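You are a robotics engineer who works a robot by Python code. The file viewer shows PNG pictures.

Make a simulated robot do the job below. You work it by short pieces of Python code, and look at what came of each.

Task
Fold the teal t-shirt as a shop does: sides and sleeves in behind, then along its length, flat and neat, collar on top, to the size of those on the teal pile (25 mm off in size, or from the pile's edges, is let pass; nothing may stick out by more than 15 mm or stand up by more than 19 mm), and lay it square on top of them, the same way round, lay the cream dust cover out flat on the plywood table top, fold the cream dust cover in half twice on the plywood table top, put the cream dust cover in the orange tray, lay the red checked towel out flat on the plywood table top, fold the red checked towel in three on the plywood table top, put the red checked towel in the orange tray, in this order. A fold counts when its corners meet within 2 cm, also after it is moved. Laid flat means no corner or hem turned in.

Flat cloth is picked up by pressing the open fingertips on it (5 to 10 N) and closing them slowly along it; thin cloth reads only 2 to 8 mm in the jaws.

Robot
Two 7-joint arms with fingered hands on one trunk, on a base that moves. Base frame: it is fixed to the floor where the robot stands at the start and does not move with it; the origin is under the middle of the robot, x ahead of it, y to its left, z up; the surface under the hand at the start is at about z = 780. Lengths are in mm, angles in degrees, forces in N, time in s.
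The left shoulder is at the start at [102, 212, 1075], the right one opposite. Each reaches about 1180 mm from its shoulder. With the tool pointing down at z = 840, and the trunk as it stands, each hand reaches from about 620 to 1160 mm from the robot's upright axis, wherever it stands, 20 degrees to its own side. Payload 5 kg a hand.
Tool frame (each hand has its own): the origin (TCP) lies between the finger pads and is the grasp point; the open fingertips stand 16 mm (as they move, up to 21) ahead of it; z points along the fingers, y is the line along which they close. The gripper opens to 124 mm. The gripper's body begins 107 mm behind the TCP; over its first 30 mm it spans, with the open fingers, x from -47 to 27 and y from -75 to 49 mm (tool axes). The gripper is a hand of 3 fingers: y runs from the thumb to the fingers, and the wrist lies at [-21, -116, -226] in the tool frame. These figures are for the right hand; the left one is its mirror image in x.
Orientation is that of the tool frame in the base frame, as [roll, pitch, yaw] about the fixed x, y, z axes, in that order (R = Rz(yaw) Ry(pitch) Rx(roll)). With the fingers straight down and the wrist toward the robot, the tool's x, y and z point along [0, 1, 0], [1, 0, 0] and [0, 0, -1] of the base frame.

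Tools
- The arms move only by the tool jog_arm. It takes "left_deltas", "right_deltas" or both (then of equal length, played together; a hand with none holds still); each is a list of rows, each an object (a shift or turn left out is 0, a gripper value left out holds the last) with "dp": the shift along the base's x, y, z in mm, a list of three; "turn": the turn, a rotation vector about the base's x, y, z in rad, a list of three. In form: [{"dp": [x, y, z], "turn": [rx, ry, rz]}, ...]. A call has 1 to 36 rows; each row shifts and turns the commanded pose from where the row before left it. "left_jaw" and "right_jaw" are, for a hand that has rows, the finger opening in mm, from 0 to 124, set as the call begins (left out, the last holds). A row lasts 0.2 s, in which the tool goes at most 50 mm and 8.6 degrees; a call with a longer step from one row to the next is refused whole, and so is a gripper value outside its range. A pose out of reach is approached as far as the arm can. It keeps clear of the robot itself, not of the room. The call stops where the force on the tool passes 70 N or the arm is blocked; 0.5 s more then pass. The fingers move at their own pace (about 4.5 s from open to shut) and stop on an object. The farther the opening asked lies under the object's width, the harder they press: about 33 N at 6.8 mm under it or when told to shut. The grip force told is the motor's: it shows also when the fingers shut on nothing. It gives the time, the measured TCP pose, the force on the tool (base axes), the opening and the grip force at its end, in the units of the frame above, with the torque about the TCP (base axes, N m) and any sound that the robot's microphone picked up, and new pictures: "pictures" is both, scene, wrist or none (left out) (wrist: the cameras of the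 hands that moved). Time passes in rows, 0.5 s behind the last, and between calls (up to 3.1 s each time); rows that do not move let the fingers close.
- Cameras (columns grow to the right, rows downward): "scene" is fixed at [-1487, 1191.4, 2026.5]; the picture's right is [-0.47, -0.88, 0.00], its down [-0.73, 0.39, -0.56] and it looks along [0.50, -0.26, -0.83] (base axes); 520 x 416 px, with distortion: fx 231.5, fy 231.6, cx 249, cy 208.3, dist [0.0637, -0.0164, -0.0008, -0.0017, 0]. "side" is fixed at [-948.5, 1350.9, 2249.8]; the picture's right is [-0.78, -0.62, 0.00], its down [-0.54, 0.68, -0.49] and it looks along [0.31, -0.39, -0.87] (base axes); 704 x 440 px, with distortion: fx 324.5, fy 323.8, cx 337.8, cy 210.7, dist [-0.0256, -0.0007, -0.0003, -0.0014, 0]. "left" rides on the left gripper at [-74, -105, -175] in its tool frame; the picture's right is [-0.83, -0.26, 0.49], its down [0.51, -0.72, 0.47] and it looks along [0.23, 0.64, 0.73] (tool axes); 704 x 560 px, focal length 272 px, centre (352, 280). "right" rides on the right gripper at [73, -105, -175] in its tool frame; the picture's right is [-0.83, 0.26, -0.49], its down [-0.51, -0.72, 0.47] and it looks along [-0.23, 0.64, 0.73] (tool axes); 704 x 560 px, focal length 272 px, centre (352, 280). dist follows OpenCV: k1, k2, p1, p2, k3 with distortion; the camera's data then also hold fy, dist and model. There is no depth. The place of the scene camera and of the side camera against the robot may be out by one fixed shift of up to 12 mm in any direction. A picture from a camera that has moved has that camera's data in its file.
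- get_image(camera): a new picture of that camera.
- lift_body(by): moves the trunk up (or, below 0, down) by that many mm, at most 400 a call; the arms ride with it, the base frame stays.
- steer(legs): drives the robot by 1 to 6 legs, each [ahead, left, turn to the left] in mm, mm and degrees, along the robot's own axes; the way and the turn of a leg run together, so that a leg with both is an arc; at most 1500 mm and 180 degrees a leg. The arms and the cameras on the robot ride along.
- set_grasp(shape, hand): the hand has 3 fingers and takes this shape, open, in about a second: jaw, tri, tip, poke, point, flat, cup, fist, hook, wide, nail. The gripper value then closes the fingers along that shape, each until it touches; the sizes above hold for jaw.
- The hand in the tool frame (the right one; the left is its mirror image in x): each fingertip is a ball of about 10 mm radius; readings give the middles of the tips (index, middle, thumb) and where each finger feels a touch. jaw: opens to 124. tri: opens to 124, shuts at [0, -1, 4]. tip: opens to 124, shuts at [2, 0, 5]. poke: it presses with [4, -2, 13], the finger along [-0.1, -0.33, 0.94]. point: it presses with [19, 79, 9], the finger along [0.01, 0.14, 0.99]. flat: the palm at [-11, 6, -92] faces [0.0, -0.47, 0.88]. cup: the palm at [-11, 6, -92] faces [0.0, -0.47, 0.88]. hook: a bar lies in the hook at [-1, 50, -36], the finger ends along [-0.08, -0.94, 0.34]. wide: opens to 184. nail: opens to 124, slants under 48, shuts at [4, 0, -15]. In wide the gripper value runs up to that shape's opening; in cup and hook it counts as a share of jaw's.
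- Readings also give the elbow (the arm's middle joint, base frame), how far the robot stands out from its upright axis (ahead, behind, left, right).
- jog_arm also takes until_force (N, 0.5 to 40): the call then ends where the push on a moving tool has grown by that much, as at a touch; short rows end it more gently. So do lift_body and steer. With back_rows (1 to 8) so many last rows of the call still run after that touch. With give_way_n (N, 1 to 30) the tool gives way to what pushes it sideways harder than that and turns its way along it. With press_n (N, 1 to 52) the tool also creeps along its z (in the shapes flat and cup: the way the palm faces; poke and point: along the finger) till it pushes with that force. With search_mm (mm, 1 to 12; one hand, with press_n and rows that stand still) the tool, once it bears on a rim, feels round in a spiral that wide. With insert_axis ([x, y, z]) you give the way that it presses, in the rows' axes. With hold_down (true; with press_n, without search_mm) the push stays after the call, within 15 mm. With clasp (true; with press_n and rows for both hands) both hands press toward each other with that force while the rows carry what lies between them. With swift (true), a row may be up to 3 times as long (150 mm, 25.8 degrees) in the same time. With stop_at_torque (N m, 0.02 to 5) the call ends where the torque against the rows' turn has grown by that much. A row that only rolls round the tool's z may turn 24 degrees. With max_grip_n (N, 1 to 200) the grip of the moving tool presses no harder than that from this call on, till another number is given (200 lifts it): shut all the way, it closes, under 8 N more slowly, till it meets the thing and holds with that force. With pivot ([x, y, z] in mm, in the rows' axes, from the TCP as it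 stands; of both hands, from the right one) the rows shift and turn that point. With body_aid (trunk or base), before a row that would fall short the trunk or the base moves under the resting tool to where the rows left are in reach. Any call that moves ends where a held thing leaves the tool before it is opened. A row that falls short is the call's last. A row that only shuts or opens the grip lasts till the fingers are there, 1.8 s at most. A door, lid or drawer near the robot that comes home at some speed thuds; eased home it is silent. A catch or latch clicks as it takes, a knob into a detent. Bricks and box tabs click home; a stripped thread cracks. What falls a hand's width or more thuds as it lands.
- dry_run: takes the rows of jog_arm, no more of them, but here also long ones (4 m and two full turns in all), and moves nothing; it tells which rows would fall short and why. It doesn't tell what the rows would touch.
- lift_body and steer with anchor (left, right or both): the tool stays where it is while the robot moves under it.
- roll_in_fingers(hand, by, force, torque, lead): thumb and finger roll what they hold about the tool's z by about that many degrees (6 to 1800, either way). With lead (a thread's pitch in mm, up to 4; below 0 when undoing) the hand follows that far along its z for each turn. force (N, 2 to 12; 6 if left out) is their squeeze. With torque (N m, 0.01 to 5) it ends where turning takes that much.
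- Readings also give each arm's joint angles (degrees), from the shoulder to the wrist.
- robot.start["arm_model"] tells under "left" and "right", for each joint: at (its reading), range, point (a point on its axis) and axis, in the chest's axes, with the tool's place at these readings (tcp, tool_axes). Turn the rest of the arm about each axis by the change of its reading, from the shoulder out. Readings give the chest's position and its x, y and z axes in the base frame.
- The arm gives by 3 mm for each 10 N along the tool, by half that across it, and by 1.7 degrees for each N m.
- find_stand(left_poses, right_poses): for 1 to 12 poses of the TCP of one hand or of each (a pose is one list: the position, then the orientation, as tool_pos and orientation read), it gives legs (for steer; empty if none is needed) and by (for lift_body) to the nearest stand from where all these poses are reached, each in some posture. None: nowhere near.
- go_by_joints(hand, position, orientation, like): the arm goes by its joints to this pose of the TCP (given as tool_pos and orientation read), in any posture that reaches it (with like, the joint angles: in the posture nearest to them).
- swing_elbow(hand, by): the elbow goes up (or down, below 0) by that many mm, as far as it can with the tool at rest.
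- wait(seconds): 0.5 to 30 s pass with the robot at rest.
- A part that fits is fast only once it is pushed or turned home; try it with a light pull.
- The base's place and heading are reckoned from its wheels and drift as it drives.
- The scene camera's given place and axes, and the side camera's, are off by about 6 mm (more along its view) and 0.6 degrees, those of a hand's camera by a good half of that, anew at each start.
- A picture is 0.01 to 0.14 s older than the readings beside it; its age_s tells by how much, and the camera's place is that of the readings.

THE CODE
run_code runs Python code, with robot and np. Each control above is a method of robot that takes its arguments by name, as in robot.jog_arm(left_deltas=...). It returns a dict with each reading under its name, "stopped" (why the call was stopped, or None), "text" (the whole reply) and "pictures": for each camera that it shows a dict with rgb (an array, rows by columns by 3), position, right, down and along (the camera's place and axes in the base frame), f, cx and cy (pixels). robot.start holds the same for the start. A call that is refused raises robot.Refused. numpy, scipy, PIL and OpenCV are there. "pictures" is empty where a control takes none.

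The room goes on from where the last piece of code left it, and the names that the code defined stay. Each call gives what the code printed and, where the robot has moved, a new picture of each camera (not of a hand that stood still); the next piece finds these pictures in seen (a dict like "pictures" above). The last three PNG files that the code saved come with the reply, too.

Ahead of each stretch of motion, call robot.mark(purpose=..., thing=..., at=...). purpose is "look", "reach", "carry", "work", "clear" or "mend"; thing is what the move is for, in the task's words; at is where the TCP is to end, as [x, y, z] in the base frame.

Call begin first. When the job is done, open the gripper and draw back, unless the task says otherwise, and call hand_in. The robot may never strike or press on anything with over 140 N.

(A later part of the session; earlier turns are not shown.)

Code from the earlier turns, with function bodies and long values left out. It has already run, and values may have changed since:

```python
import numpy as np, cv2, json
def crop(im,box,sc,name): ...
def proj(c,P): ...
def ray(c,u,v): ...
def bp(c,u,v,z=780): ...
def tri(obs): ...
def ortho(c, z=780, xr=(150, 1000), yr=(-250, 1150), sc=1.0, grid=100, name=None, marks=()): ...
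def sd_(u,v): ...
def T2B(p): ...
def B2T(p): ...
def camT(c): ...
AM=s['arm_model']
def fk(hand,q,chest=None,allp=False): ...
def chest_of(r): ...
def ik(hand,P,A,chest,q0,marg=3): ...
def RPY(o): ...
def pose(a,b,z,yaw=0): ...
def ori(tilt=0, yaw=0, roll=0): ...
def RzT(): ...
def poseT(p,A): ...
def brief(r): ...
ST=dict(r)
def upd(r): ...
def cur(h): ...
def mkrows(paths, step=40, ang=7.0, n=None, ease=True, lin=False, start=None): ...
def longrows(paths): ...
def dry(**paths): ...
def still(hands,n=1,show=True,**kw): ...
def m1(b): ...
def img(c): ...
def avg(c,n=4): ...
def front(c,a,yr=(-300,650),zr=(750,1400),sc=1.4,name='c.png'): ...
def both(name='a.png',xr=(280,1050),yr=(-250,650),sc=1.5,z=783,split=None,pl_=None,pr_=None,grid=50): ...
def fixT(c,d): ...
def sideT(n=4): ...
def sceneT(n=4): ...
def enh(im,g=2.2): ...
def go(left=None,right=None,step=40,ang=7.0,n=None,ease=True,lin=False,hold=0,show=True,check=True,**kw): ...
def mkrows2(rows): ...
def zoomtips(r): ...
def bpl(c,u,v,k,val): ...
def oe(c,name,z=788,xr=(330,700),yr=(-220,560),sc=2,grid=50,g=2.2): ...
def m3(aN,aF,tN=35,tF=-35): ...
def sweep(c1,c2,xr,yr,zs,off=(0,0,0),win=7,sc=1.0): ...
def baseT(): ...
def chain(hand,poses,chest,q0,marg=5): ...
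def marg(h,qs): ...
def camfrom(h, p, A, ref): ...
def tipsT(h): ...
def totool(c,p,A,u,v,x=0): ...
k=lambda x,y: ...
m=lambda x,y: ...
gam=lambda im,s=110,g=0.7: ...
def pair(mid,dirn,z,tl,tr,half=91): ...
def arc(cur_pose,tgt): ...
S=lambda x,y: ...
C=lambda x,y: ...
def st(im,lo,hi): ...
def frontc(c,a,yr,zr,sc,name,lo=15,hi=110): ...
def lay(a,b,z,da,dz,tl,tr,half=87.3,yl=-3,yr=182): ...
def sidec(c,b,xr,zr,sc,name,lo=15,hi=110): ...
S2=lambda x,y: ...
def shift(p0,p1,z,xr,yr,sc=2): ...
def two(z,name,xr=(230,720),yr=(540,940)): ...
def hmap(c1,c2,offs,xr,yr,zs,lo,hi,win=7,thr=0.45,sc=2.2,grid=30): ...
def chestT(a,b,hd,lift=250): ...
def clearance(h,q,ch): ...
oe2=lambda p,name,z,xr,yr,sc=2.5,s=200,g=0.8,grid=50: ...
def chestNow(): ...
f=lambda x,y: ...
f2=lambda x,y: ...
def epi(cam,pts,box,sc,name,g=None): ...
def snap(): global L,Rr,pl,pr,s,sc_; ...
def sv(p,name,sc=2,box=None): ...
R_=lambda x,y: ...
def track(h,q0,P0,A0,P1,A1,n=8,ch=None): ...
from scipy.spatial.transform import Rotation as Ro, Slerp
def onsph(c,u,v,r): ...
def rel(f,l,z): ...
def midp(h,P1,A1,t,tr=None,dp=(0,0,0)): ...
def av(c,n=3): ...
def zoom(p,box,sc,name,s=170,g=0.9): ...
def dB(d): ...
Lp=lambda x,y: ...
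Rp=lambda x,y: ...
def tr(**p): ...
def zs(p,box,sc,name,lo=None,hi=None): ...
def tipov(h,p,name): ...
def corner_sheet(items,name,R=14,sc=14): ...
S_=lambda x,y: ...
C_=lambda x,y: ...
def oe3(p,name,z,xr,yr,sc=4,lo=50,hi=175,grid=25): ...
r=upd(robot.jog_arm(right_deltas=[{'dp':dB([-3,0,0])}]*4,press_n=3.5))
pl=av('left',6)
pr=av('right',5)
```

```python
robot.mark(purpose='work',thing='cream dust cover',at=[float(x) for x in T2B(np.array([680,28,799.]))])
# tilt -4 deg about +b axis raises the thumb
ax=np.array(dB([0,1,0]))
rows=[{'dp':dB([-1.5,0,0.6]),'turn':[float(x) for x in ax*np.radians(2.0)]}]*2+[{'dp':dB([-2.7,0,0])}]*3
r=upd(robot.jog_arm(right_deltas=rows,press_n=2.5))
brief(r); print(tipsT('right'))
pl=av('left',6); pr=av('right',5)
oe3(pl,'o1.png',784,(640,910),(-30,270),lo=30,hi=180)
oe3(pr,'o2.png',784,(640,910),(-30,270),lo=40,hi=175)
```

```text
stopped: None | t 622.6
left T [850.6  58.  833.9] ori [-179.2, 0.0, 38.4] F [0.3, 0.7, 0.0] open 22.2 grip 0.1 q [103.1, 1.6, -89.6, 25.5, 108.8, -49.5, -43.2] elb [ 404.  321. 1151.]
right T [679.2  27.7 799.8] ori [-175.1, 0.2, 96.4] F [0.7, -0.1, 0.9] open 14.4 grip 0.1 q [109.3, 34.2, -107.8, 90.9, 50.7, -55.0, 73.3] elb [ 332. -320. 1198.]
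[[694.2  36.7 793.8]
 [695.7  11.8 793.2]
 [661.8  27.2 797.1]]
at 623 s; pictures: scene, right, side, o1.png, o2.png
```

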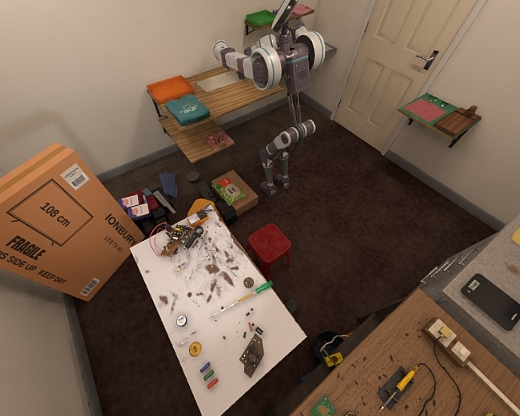

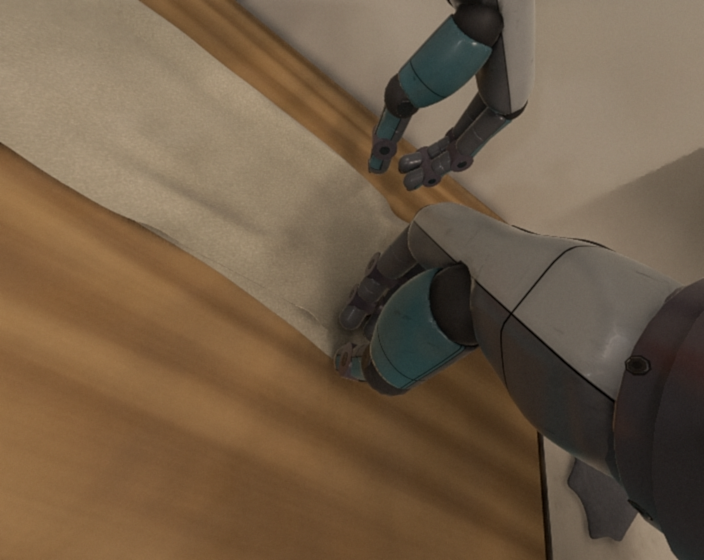

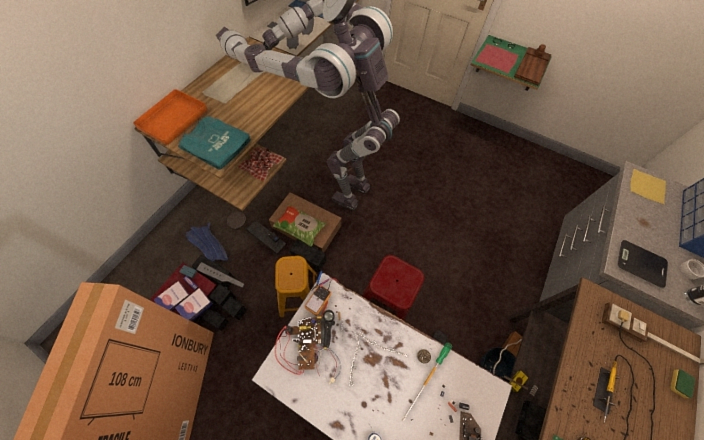

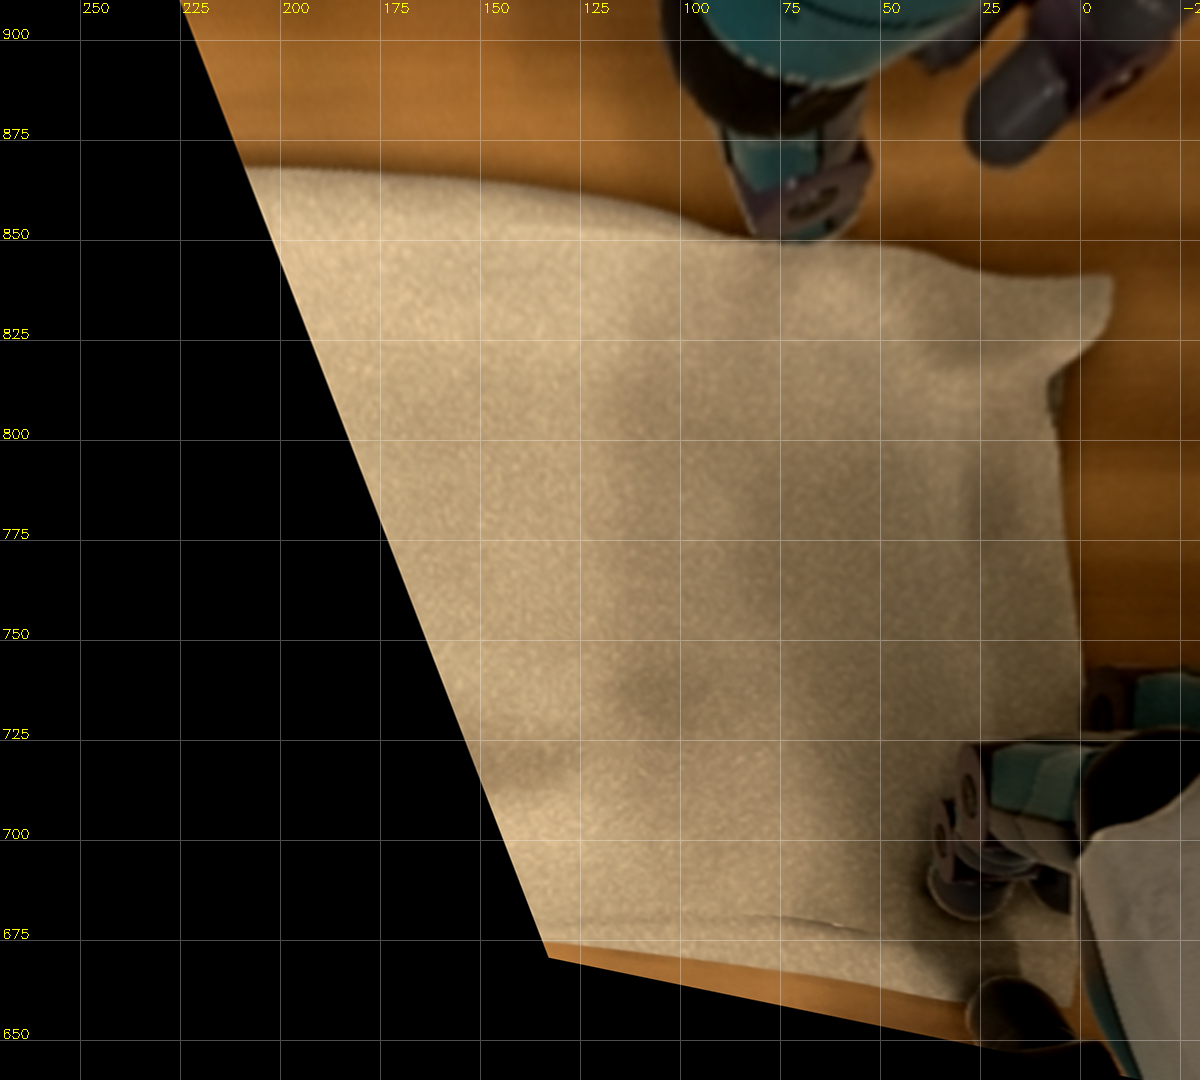

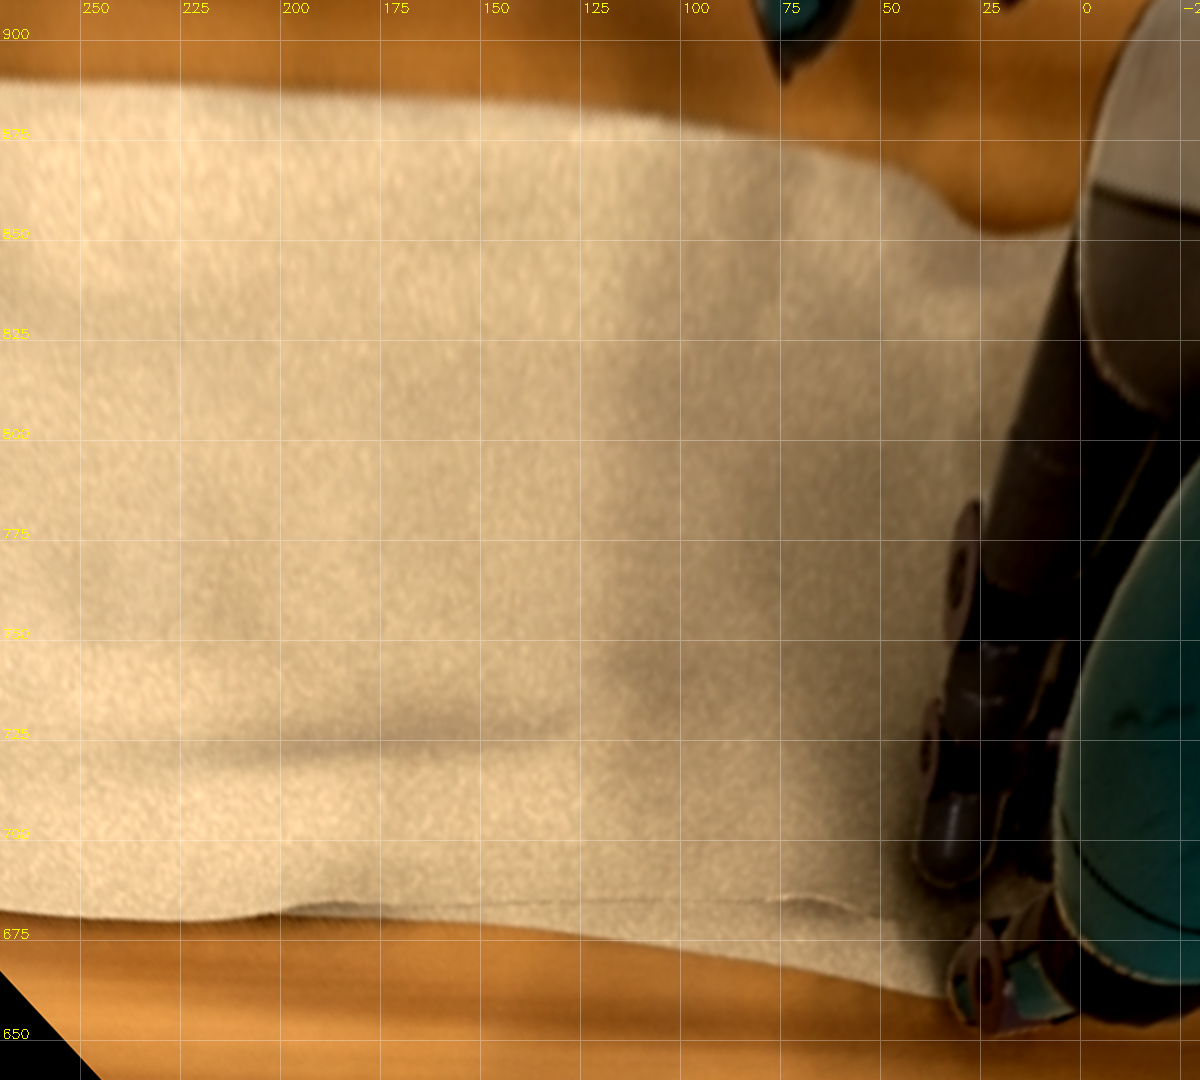

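```python
robot.mark(purpose='work',thing='cream dust cover',at=[float(x) for x in T2B(np.array([818,52,799.]))])
A=ori(-4,-62)
go(left=[((843,52,820),A),((832,52,809),A),((818,52,802),A)],step=9)
still(['left'],6,press_n=6)
print(tipsT('left'))
pl=av('left',6); pr=av('right',5)
oe3(pl,'o1.png',784,(640,910),(-30,270),lo=30,hi=180)
oe3(pr,'o2.png',784,(640,910),(-30,270),lo=40,hi=175)
```

```text
stopped: None | t 624.6
left T [817.7  52.1 801.4] ori [-176.1, -0.3, 34.6] F [0.3, 0.6, 0.2] open 22.2 grip 0.0 q [101.6, 4.0, -91.2, 32.9, 105.3, -49.6, -40.7] elb [ 402.  341. 1138.]
right T [679.2  27.8 800. ] ori [-175.1, 0.2, 96.3] F [0.5, -0.2, 0.6] open 14.1 grip 0.1 q [109.3, 34.2, -107.8, 90.9, 50.8, -55.1, 73.3] elb [ 332. -320. 1198.]
stopped: None | t 626.1
left T [817.5  51.3 798.2] ori [-176.4, -0.1, 34.5] F [0.0, -0.3, 6.3] open 22.8 grip 0.0 q [101.2, 3.6, -90.6, 31.9, 105.5, -49.6, -41.7] elb [ 400.  337. 1135.]
right T [678.6  27.8 800.1] ori [-175.1, 0.2, 96.3] F [0.4, -0.3, 0.6] open 14.1 grip 0.0 q [109.3, 34.2, -107.8, 90.9, 50.8, -55.1, 73.3] elb [ 332. -320. 1198.]
[[820.3  29.9 793.3]
 [841.5  41.2 792. ]
 [807.6  70.9 796.9]]
at 626 s; pictures: scene, left, side, o1.png, o2.png
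```

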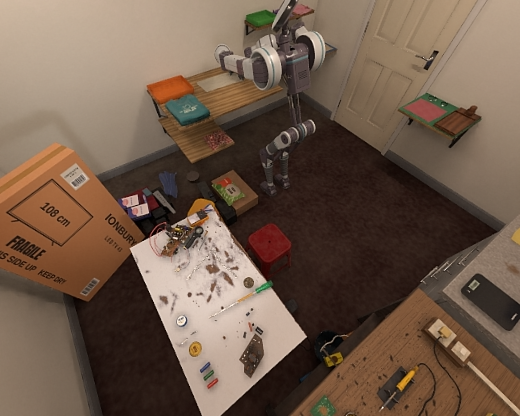

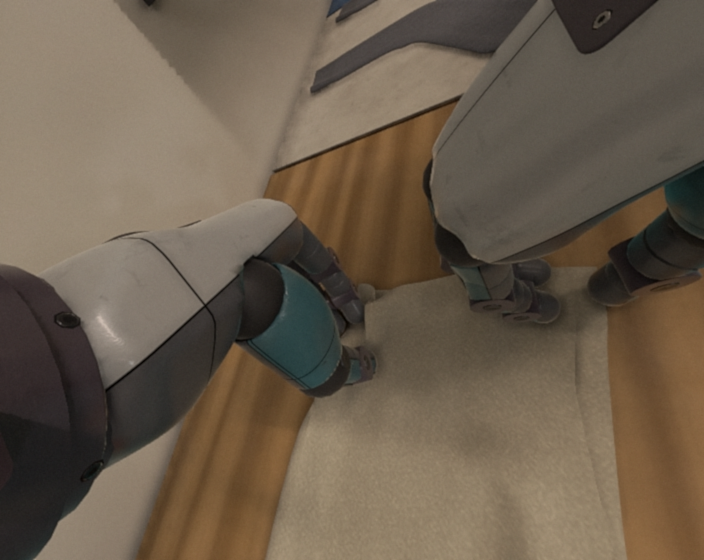

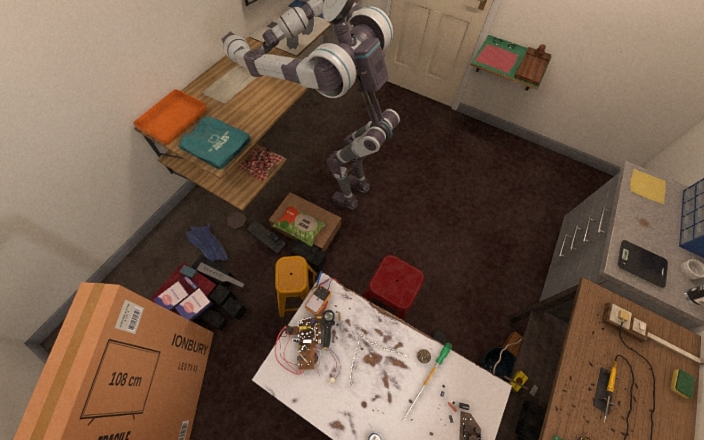

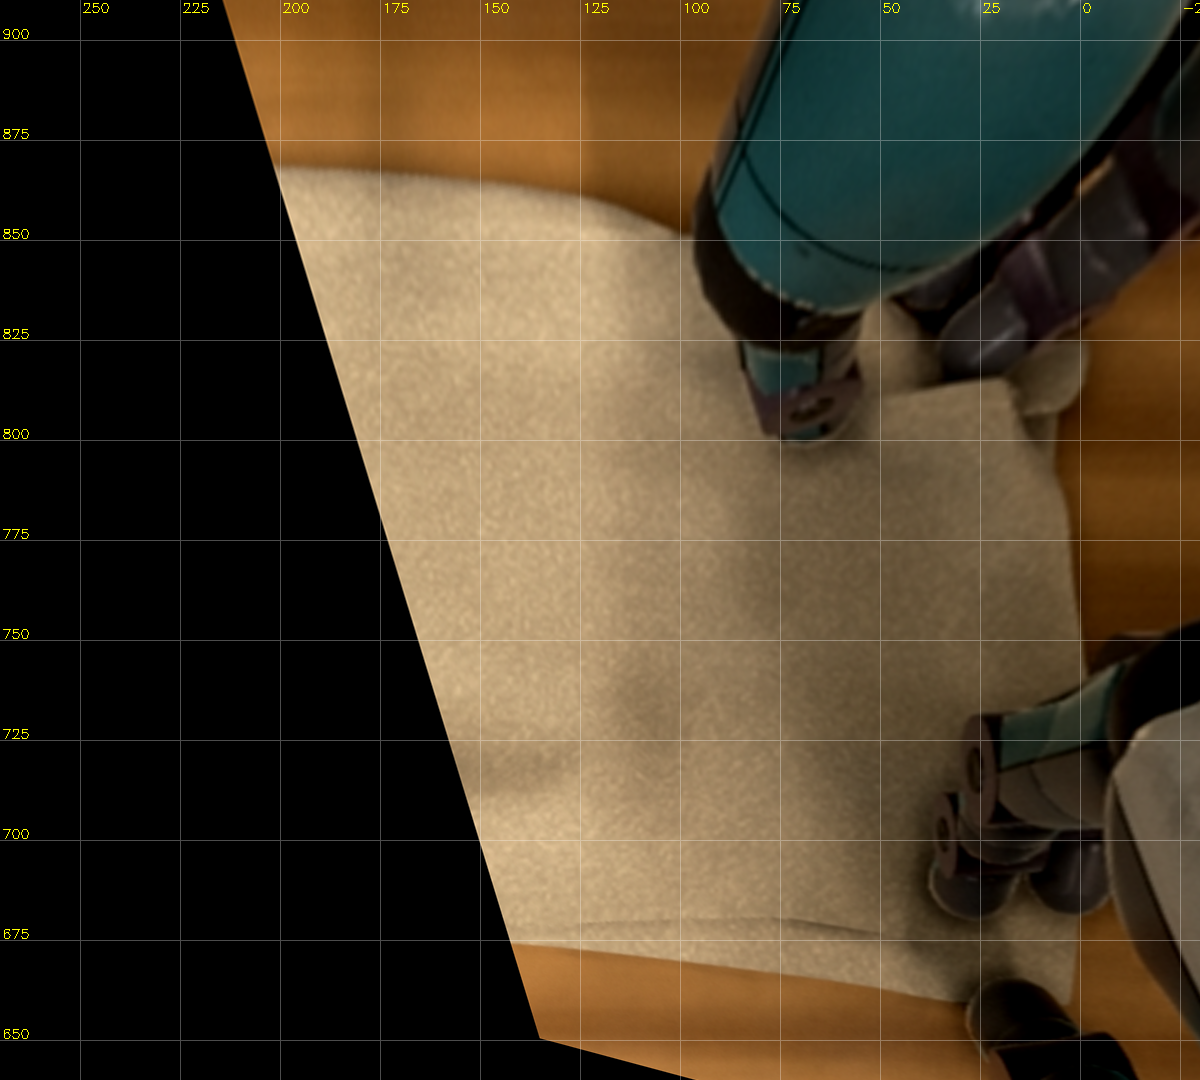

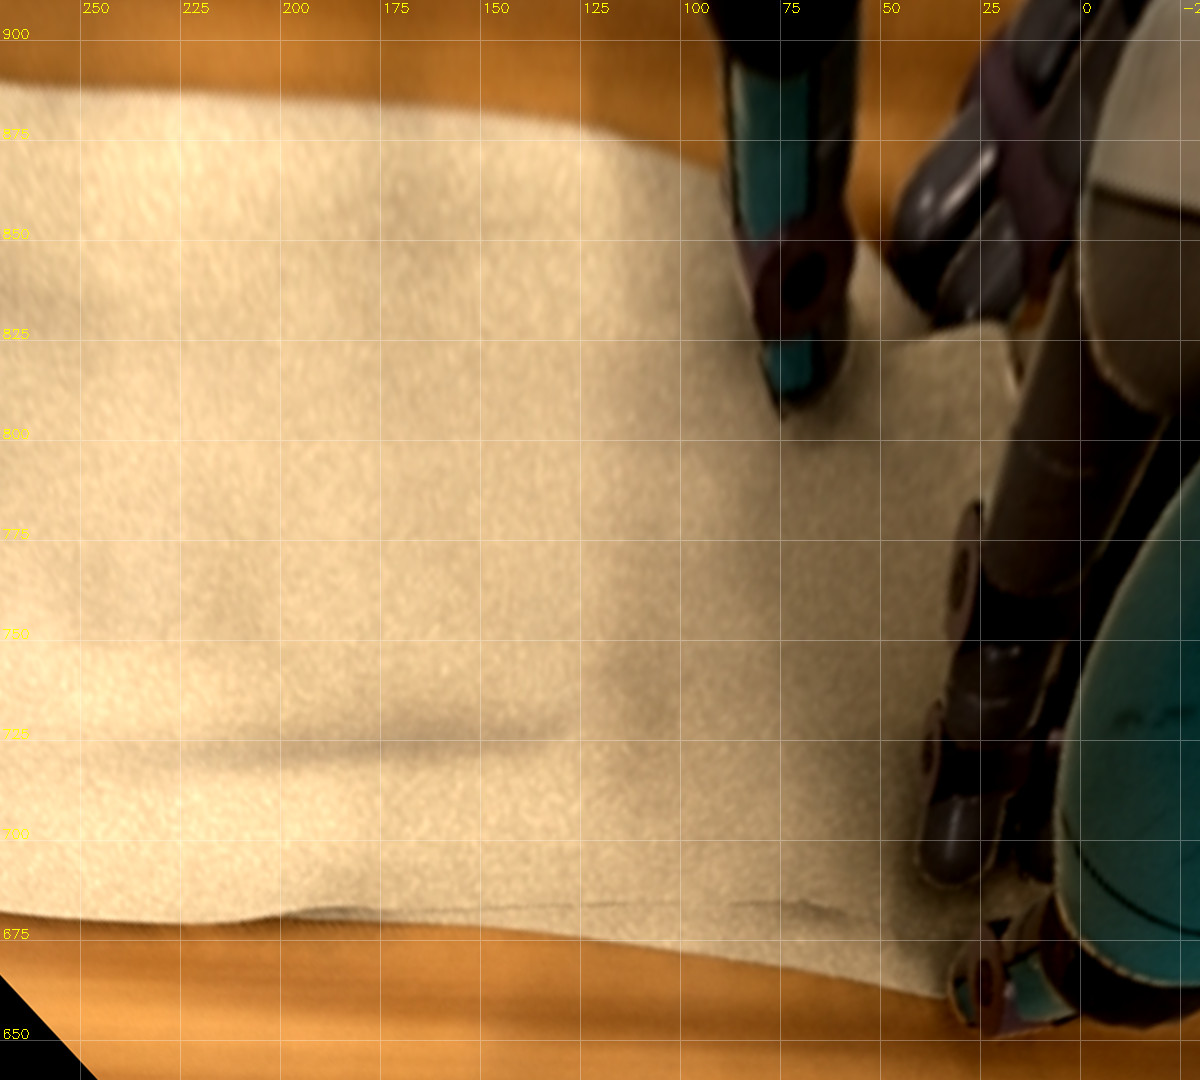

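```python
robot.mark(purpose='work',thing='cream dust cover',at=[float(x) for x in T2B(np.array([666,28,799.]))])
r=upd(robot.jog_arm(right_deltas=[{'dp':dB([-2.6,0,0])}]*5,press_n=2.5))
brief(r); print(tipsT('right'))
pl=av('left',6); pr=av('right',5)
oe3(pl,'o1.png',784,(630,900),(-30,270),lo=30,hi=180)
oe3(pr,'o2.png',784,(630,900),(-30,270),lo=40,hi=175)
```

```text
stopped: None | t 627.6
left T [817.7  52.1 798.8] ori [-176.4, -0.1, 34.5] F [0.6, 0.8, 5.4] open 22.2 grip 0.0 q [101.2, 3.6, -90.6, 31.9, 105.5, -49.6, -41.7] elb [ 401.  338. 1135.]
right T [665.9  27.2 800.6] ori [-175.1, -0.2, 96.3] F [1.2, 0.1, 2.8] open 13.2 grip 0.1 q [108.9, 35.3, -107.5, 93.2, 49.6, -55.8, 74.6] elb [ 326. -327. 1197.]
[[682.5  35.  794.6]
 [682.3  11.3 793.9]
 [648.4  26.7 797.9]]
at 628 s; pictures: scene, right, side, o1.png, o2.png
```

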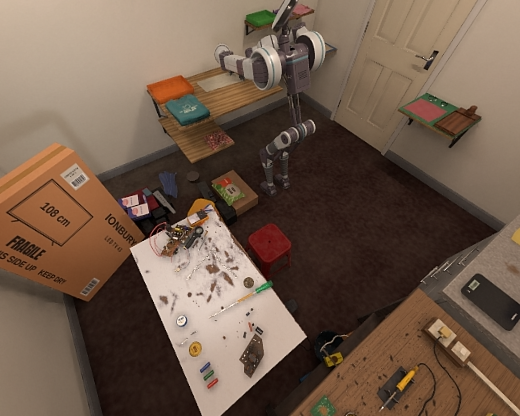

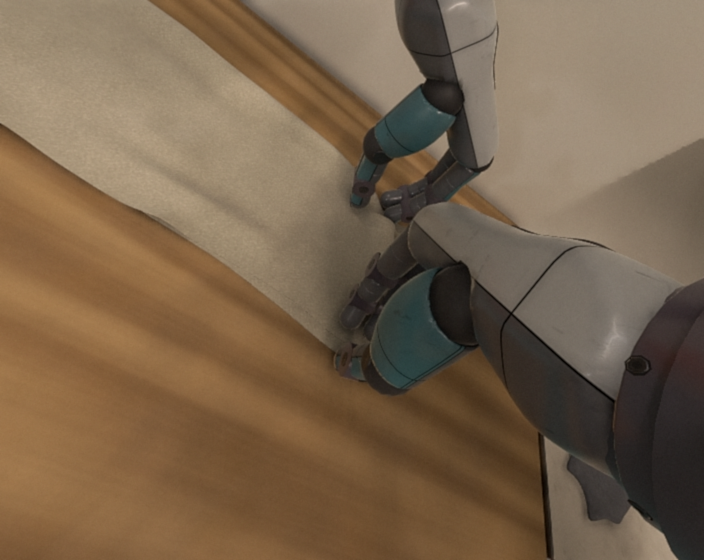

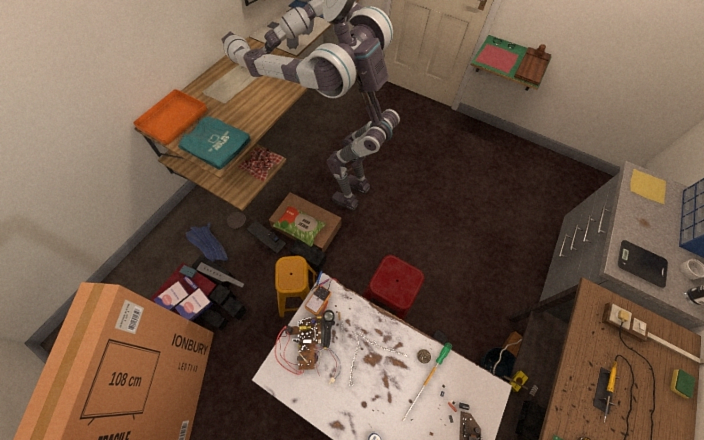

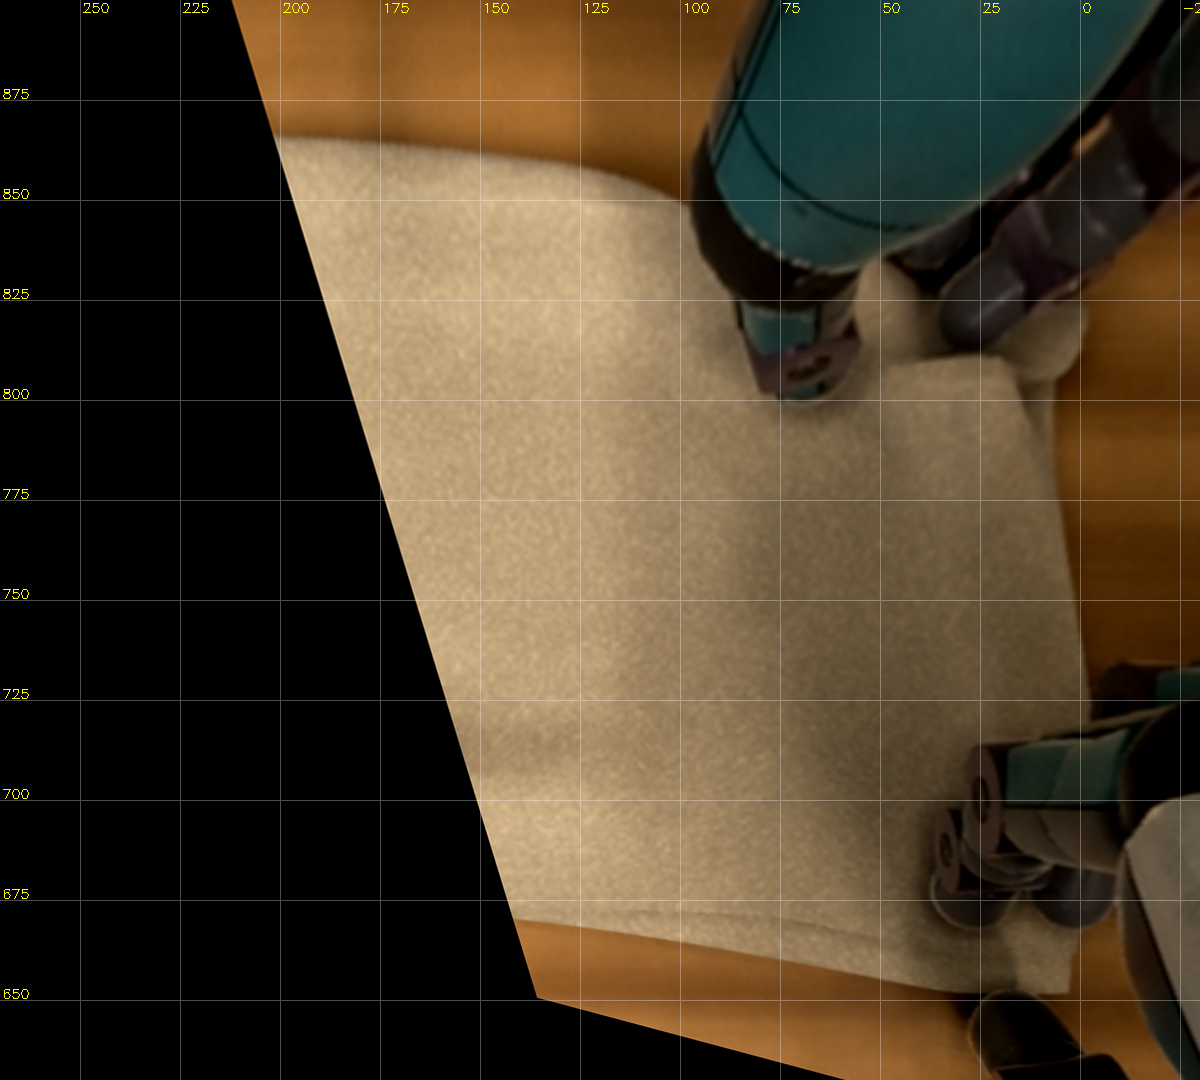

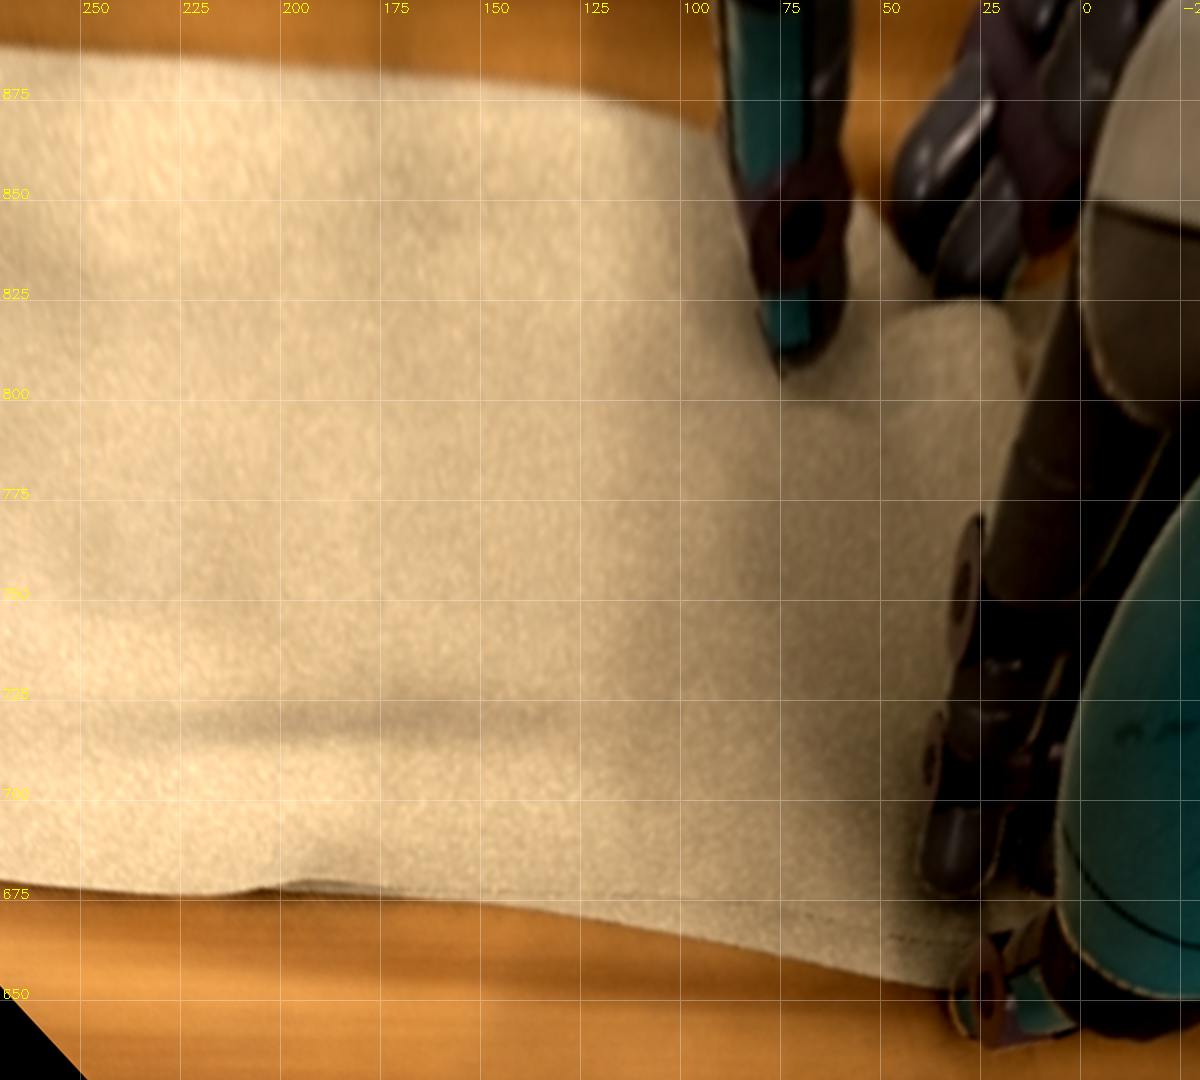

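```python
robot.mark(purpose='work',thing='cream dust cover',at=[float(x) for x in T2B(np.array([658,28,799.]))])
r=upd(robot.jog_arm(right_deltas=[{'dp':dB([-2.0,0,0])}]*4,press_n=2.5))
brief(r); print(tipsT('right'))
pl=av('left',6); pr=av('right',5)
oe3(pl,'o1.png',784,(630,900),(-30,270),lo=30,hi=180)
oe3(pr,'o2.png',784,(630,900),(-30,270),lo=40,hi=175)
```

```text
stopped: None | t 629.0
left T [817.6  52.3 798.9] ori [-176.4, -0.1, 34.5] F [-0.6, 1.0, 6.5] open 22.2 grip 0.1 q [101.2, 3.7, -90.6, 31.9, 105.5, -49.6, -41.7] elb [ 401.  338. 1135.]
right T [657.   28.3 800.1] ori [-175.0, -0.1, 96.3] F [1.0, 0.2, 1.8] open 13.8 grip 0.1 q [108.8, 35.8, -107.4, 94.6, 49.0, -56.4, 75.3] elb [ 324. -331. 1196.]
[[673.1  37.1 793.9]
 [673.4  12.4 793.4]
 [639.5  27.8 797.4]]
at 629 s; pictures: scene, right, side, o1.png, o2.png
```

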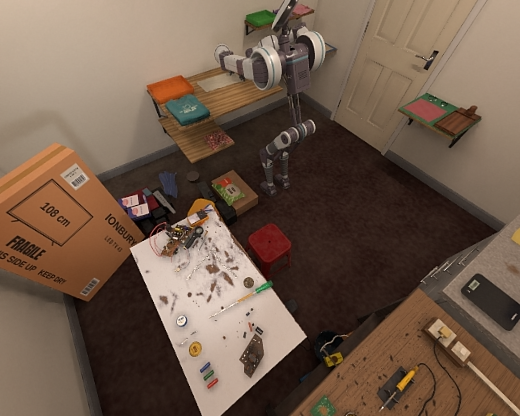

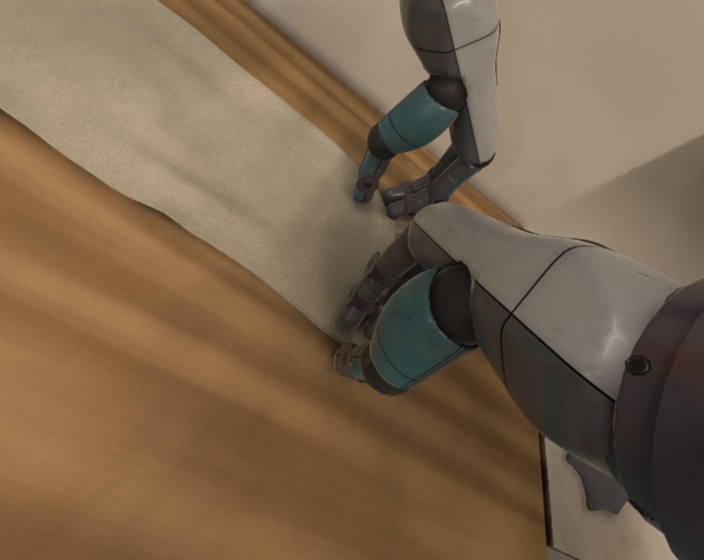

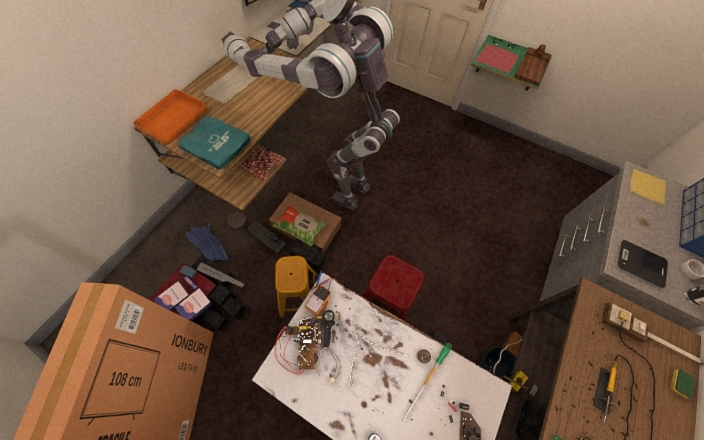

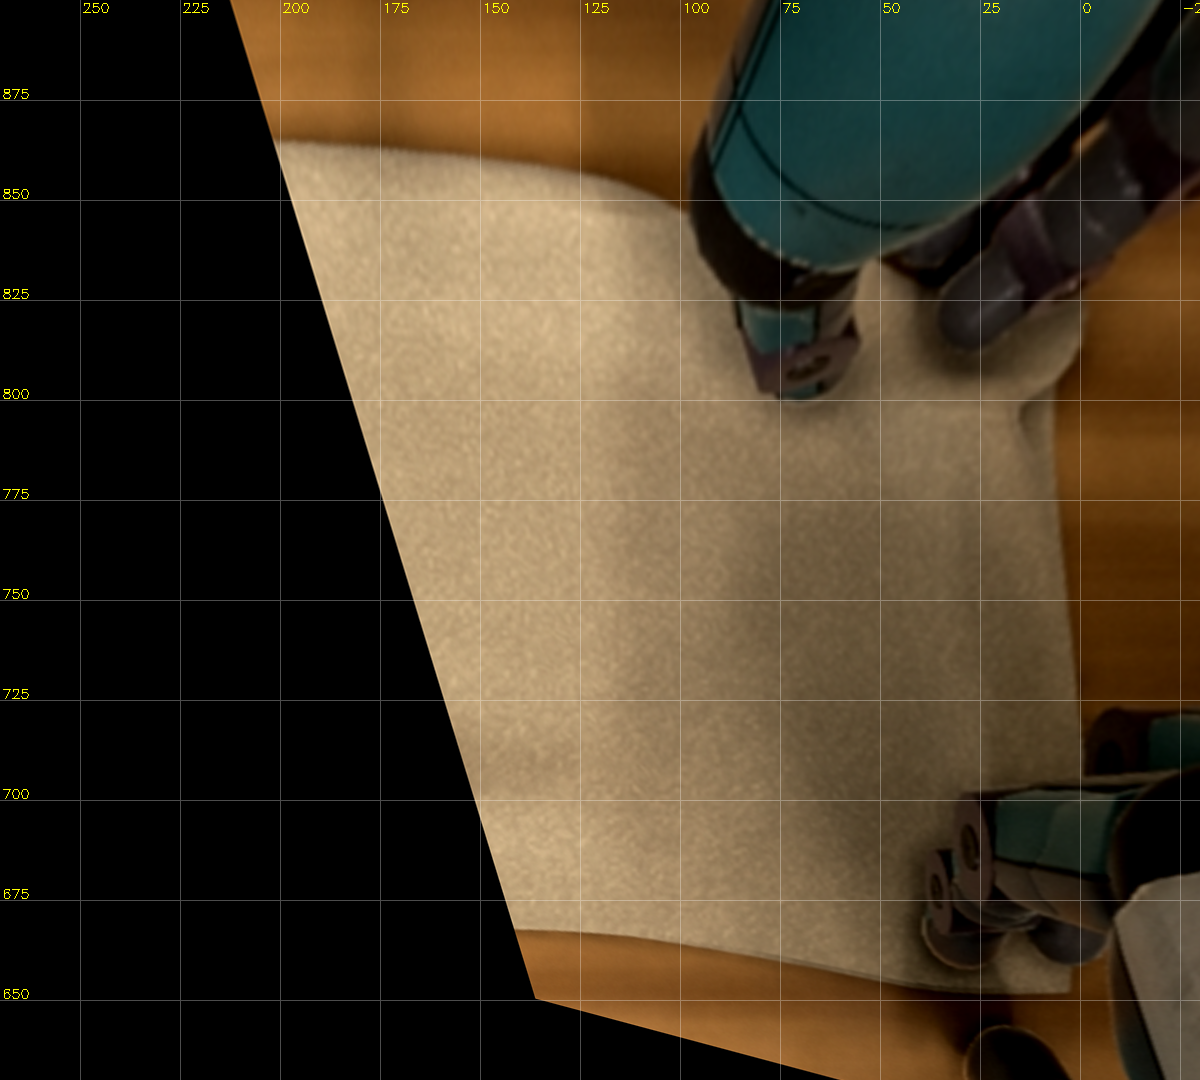

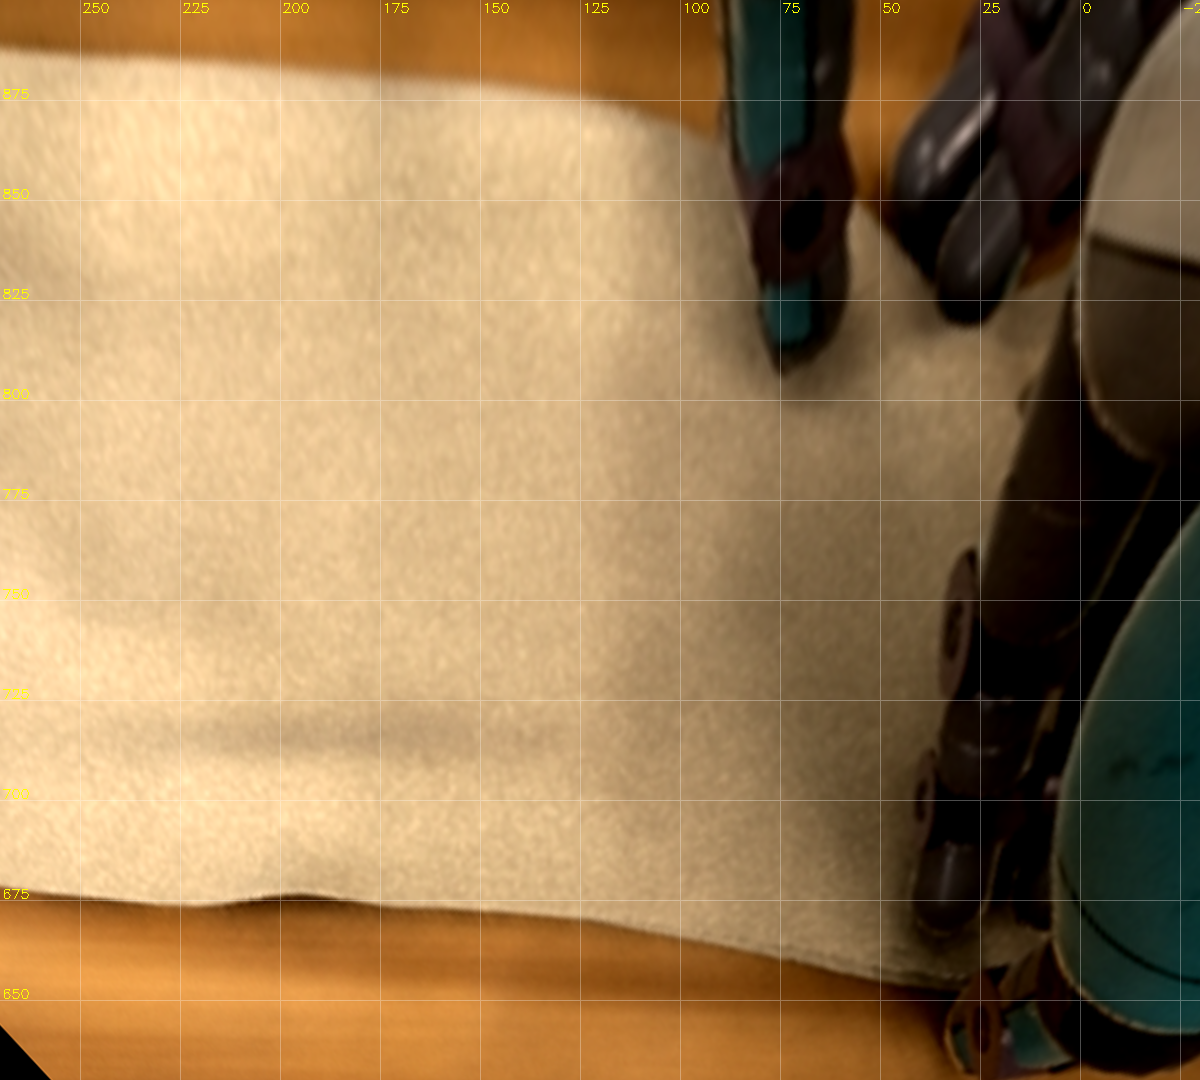

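```python
print(baseT(), chestNow())
```

```text
(np.float64(-135.87624055631463), np.float64(143.47674812415607), -1.2999999999999998) (array([ -87.08754237,  143.4226271 , 1264.6       ]), array([[ 9.00717318e-01,  2.44440285e-02,  4.33771437e-01],
       [-2.20728936e-02,  9.99654610e-01, -1.04627951e-02],
       [-4.33900000e-01, -1.00000000e-04,  9.01000000e-01]]))
at 629 s; pictures: none, as the robot has not moved
```

```python
def chestAt(a,b,h,dz=0):
    cp,cA=chestNow(); a0,b0,h0=baseT(); Rz=Ro.from_euler('z',h-h0,degrees=True).as_matrix()
    return np.array([a,b,0])+Rz@(cp-np.array([a0,b0,0]))+np.array([0,0,dz]), Rz@cA
def chain(h,poses,ch,q=None,verbose=False):
    q=np.array(ST[h+'_joint angles']) if q is None else q
    P,A=fk(h,q,ch); out=[]
    for P1,A1 in poses:
        q,w=track(h,q,P,A,np.array(P1,float),A1,n=5,ch=ch); P,A=np.array(P1,float),A1; out.append((q,w))
    return out
print(np.array(AM['right']['range']).T, np.array(AM['left']['range']).T)
RP=[((672,35,798),ori(0,90)),((687,215,960),ori(-8,90)),((702,392,810),ori(-20,90))]
LP=[((812,35,798),ori(0,-90)),((827,215,960),ori(15,-90)),((842,395,812),ori(30,-90))]
for st in [(-136,143,-1.3),(-60,143,0),(0,143,0),(40,143,0),(0,160,10),(40,160,10)]:
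    ch=chestAt(*st); print(st)
    for h,PP in(('right',RP),('left',LP)):
        print('  ',h,[(list(q.astype(int)),w) for q,w in chain(h,PP,ch)].__repr__().replace('np.int64','').replace('np.float64','').replace('(','').replace(')',''))
```

```text
[[ -66.  -23. -147.    2. -164. -115. -172.]
 [ 170.  147.  147.  144.  164.  115.  172.]] [[ -66.  -23. -147.    2. -164. -115. -172.]
 [ 170.  147.  147.  144.  164.  115.  172.]]
(-136, 143, -1.3)
   right [[98, 32, -88, 68, 113, -59, -68], 0.0, [112, 16, -91, 66, 109, -65, -46], 0.0, [102, -20, -90, 19, 96, -68, -56], 5.5]
   left [[100, -7, -79, 9, 113, -67, -84], 20.1, [108, 6, -66, 5, 119, -86, -94], 10.6, [95, 19, -54, 9, 123, -86, -110], 65.8]
(-60, 143, 0)
   right [[100, 42, -94, 85, 112, -51, -60], 0.0, [115, 24, -96, 84, 107, -59, -35], 0.0, [107, -6, -104, 52, 101, -60, -35], 0.0]
   left [[99, 7, -86, 43, 111, -60, -66], 0.0, [101, 28, -74, 55, 123, -70, -73], 0.0, [94, 20, -64, 9, 133, -92, -111], 15.8]
(0, 143, 0)
   right [[102, 46, -100, 96, 109, -45, -54], 0.0, [118, 27, -100, 95, 105, -54, -28], 0.0, [110, -2, -108, 67, 99, -56, -24], 0.0]
   left [[99, 15, -90, 62, 107, -54, -55], 0.0, [100, 36, -76, 71, 123, -64, -67], 0.0, [87, 34, -66, 40, 138, -82, -102], 0.0]
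(40, 143, 0)
   right [[105, 49, -104, 103, 107, -42, -51], 0.0, [121, 29, -103, 102, 103, -51, -23], 0.0, [112, 0, -110, 75, 97, -53, -17], 0.0]
   left [[99, 19, -92, 71, 105, -50, -49], 0.0, [100, 40, -78, 80, 122, -60, -63], 0.0, [83, 41, -67, 54, 140, -76, -99], 0.0]
(0, 160, 10)
   right [[104, 61, -104, 102, 112, -42, -56], 0.0, [121, 42, -104, 103, 104, -52, -26], 0.0, [113, 13, -110, 78, 97, -53, -18], 0.0]
   left [[98, -2, -89, 49, 108, -57, -61], 0.0, [101, 19, -76, 62, 121, -67, -69], 0.0, [92, 15, -66, 22, 132, -88, -106], 0.0]
(40, 160, 10)
   right [[107, 63, -109, 108, 109, -38, -52], 0.0, [124, 44, -107, 109, 102, -50, -20], 0.0, [114, 14, -113, 84, 95, -50, -11], 0.0]
   left [[99, 3, -92, 60, 106, -54, -54], 0.0, [101, 24, -78, 72, 121, -63, -65], 0.0, [87, 25, -68, 44, 134, -80, -99], 0.0]
at 629 s; pictures: none, as the robot has not moved
```

```python
robot.mark(purpose='reach',thing='cream dust cover',at=[float(x) for x in T2B(np.array([672,20,855.]))])
go(left=[((819,52,815),ori(-4,-62)),((818,55,835),ori(-3,-63)),((812,62,858),ori(-1,-68))],
   right=[((657,28,803),ori(-5,0)),((658,26,830),ori(-3,8)),((672,15,855),ori(0,90))],step=25,ang=8)
r=upd(robot.steer(legs=[arc(baseT(),(22,143,0))],anchor='both')); brief(r); print(baseT())
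pl=av('left',5); pr=av('right',5)
oe3(pl,'o1.png',784,(630,900),(-60,240),lo=30,hi=190)
oe3(pr,'o2.png',784,(630,900),(-60,240),lo=30,hi=190)
sv(pr,'r.png',2,(0,0,704,560))
```

```text
stopped: None | t 632.4
left T [811.9  62.1 855. ] ori [-178.4, 0.1, 28.3] F [0.7, 0.6, 0.0] open 22.8 grip 0.1 q [103.5, 8.4, -87.2, 39.5, 105.9, -53.8, -44.9] elb [ 406.  378. 1156.]
right T [673.2  15.6 853.9] ori [179.7, 0.1, -173.9] F [0.4, -0.3, 0.5] open 13.8 grip 0.0 q [104.9, 35.3, -93.7, 71.8, 119.4, -58.8, -67.3] elb [ 324. -325. 1176.]
stopped: None | t 636.1
left T [806.9  66.1 854.3] ori [-178.6, -0.3, 28.5] F [0.3, 0.7, 0.2] open 22.5 grip 0.0 q [107.6, 24.3, -98.7, 81.6, 92.1, -42.1, -13.8] elb [ 528.  523. 1185.]
right T [667.6  18.2 853.8] ori [179.9, 0.0, -173.5] F [0.5, -0.2, 0.4] open 13.8 grip 0.0 q [106.8, 51.4, -99.6, 102.9, 109.7, -47.8, -51.5] elb [ 407. -417. 1198.]
(np.float64(17.821947785784612), np.float64(144.1146355410191), 0.0)
at 636 s; pictures: scene, right, left, side, o1.png, o2.png, r.png
```

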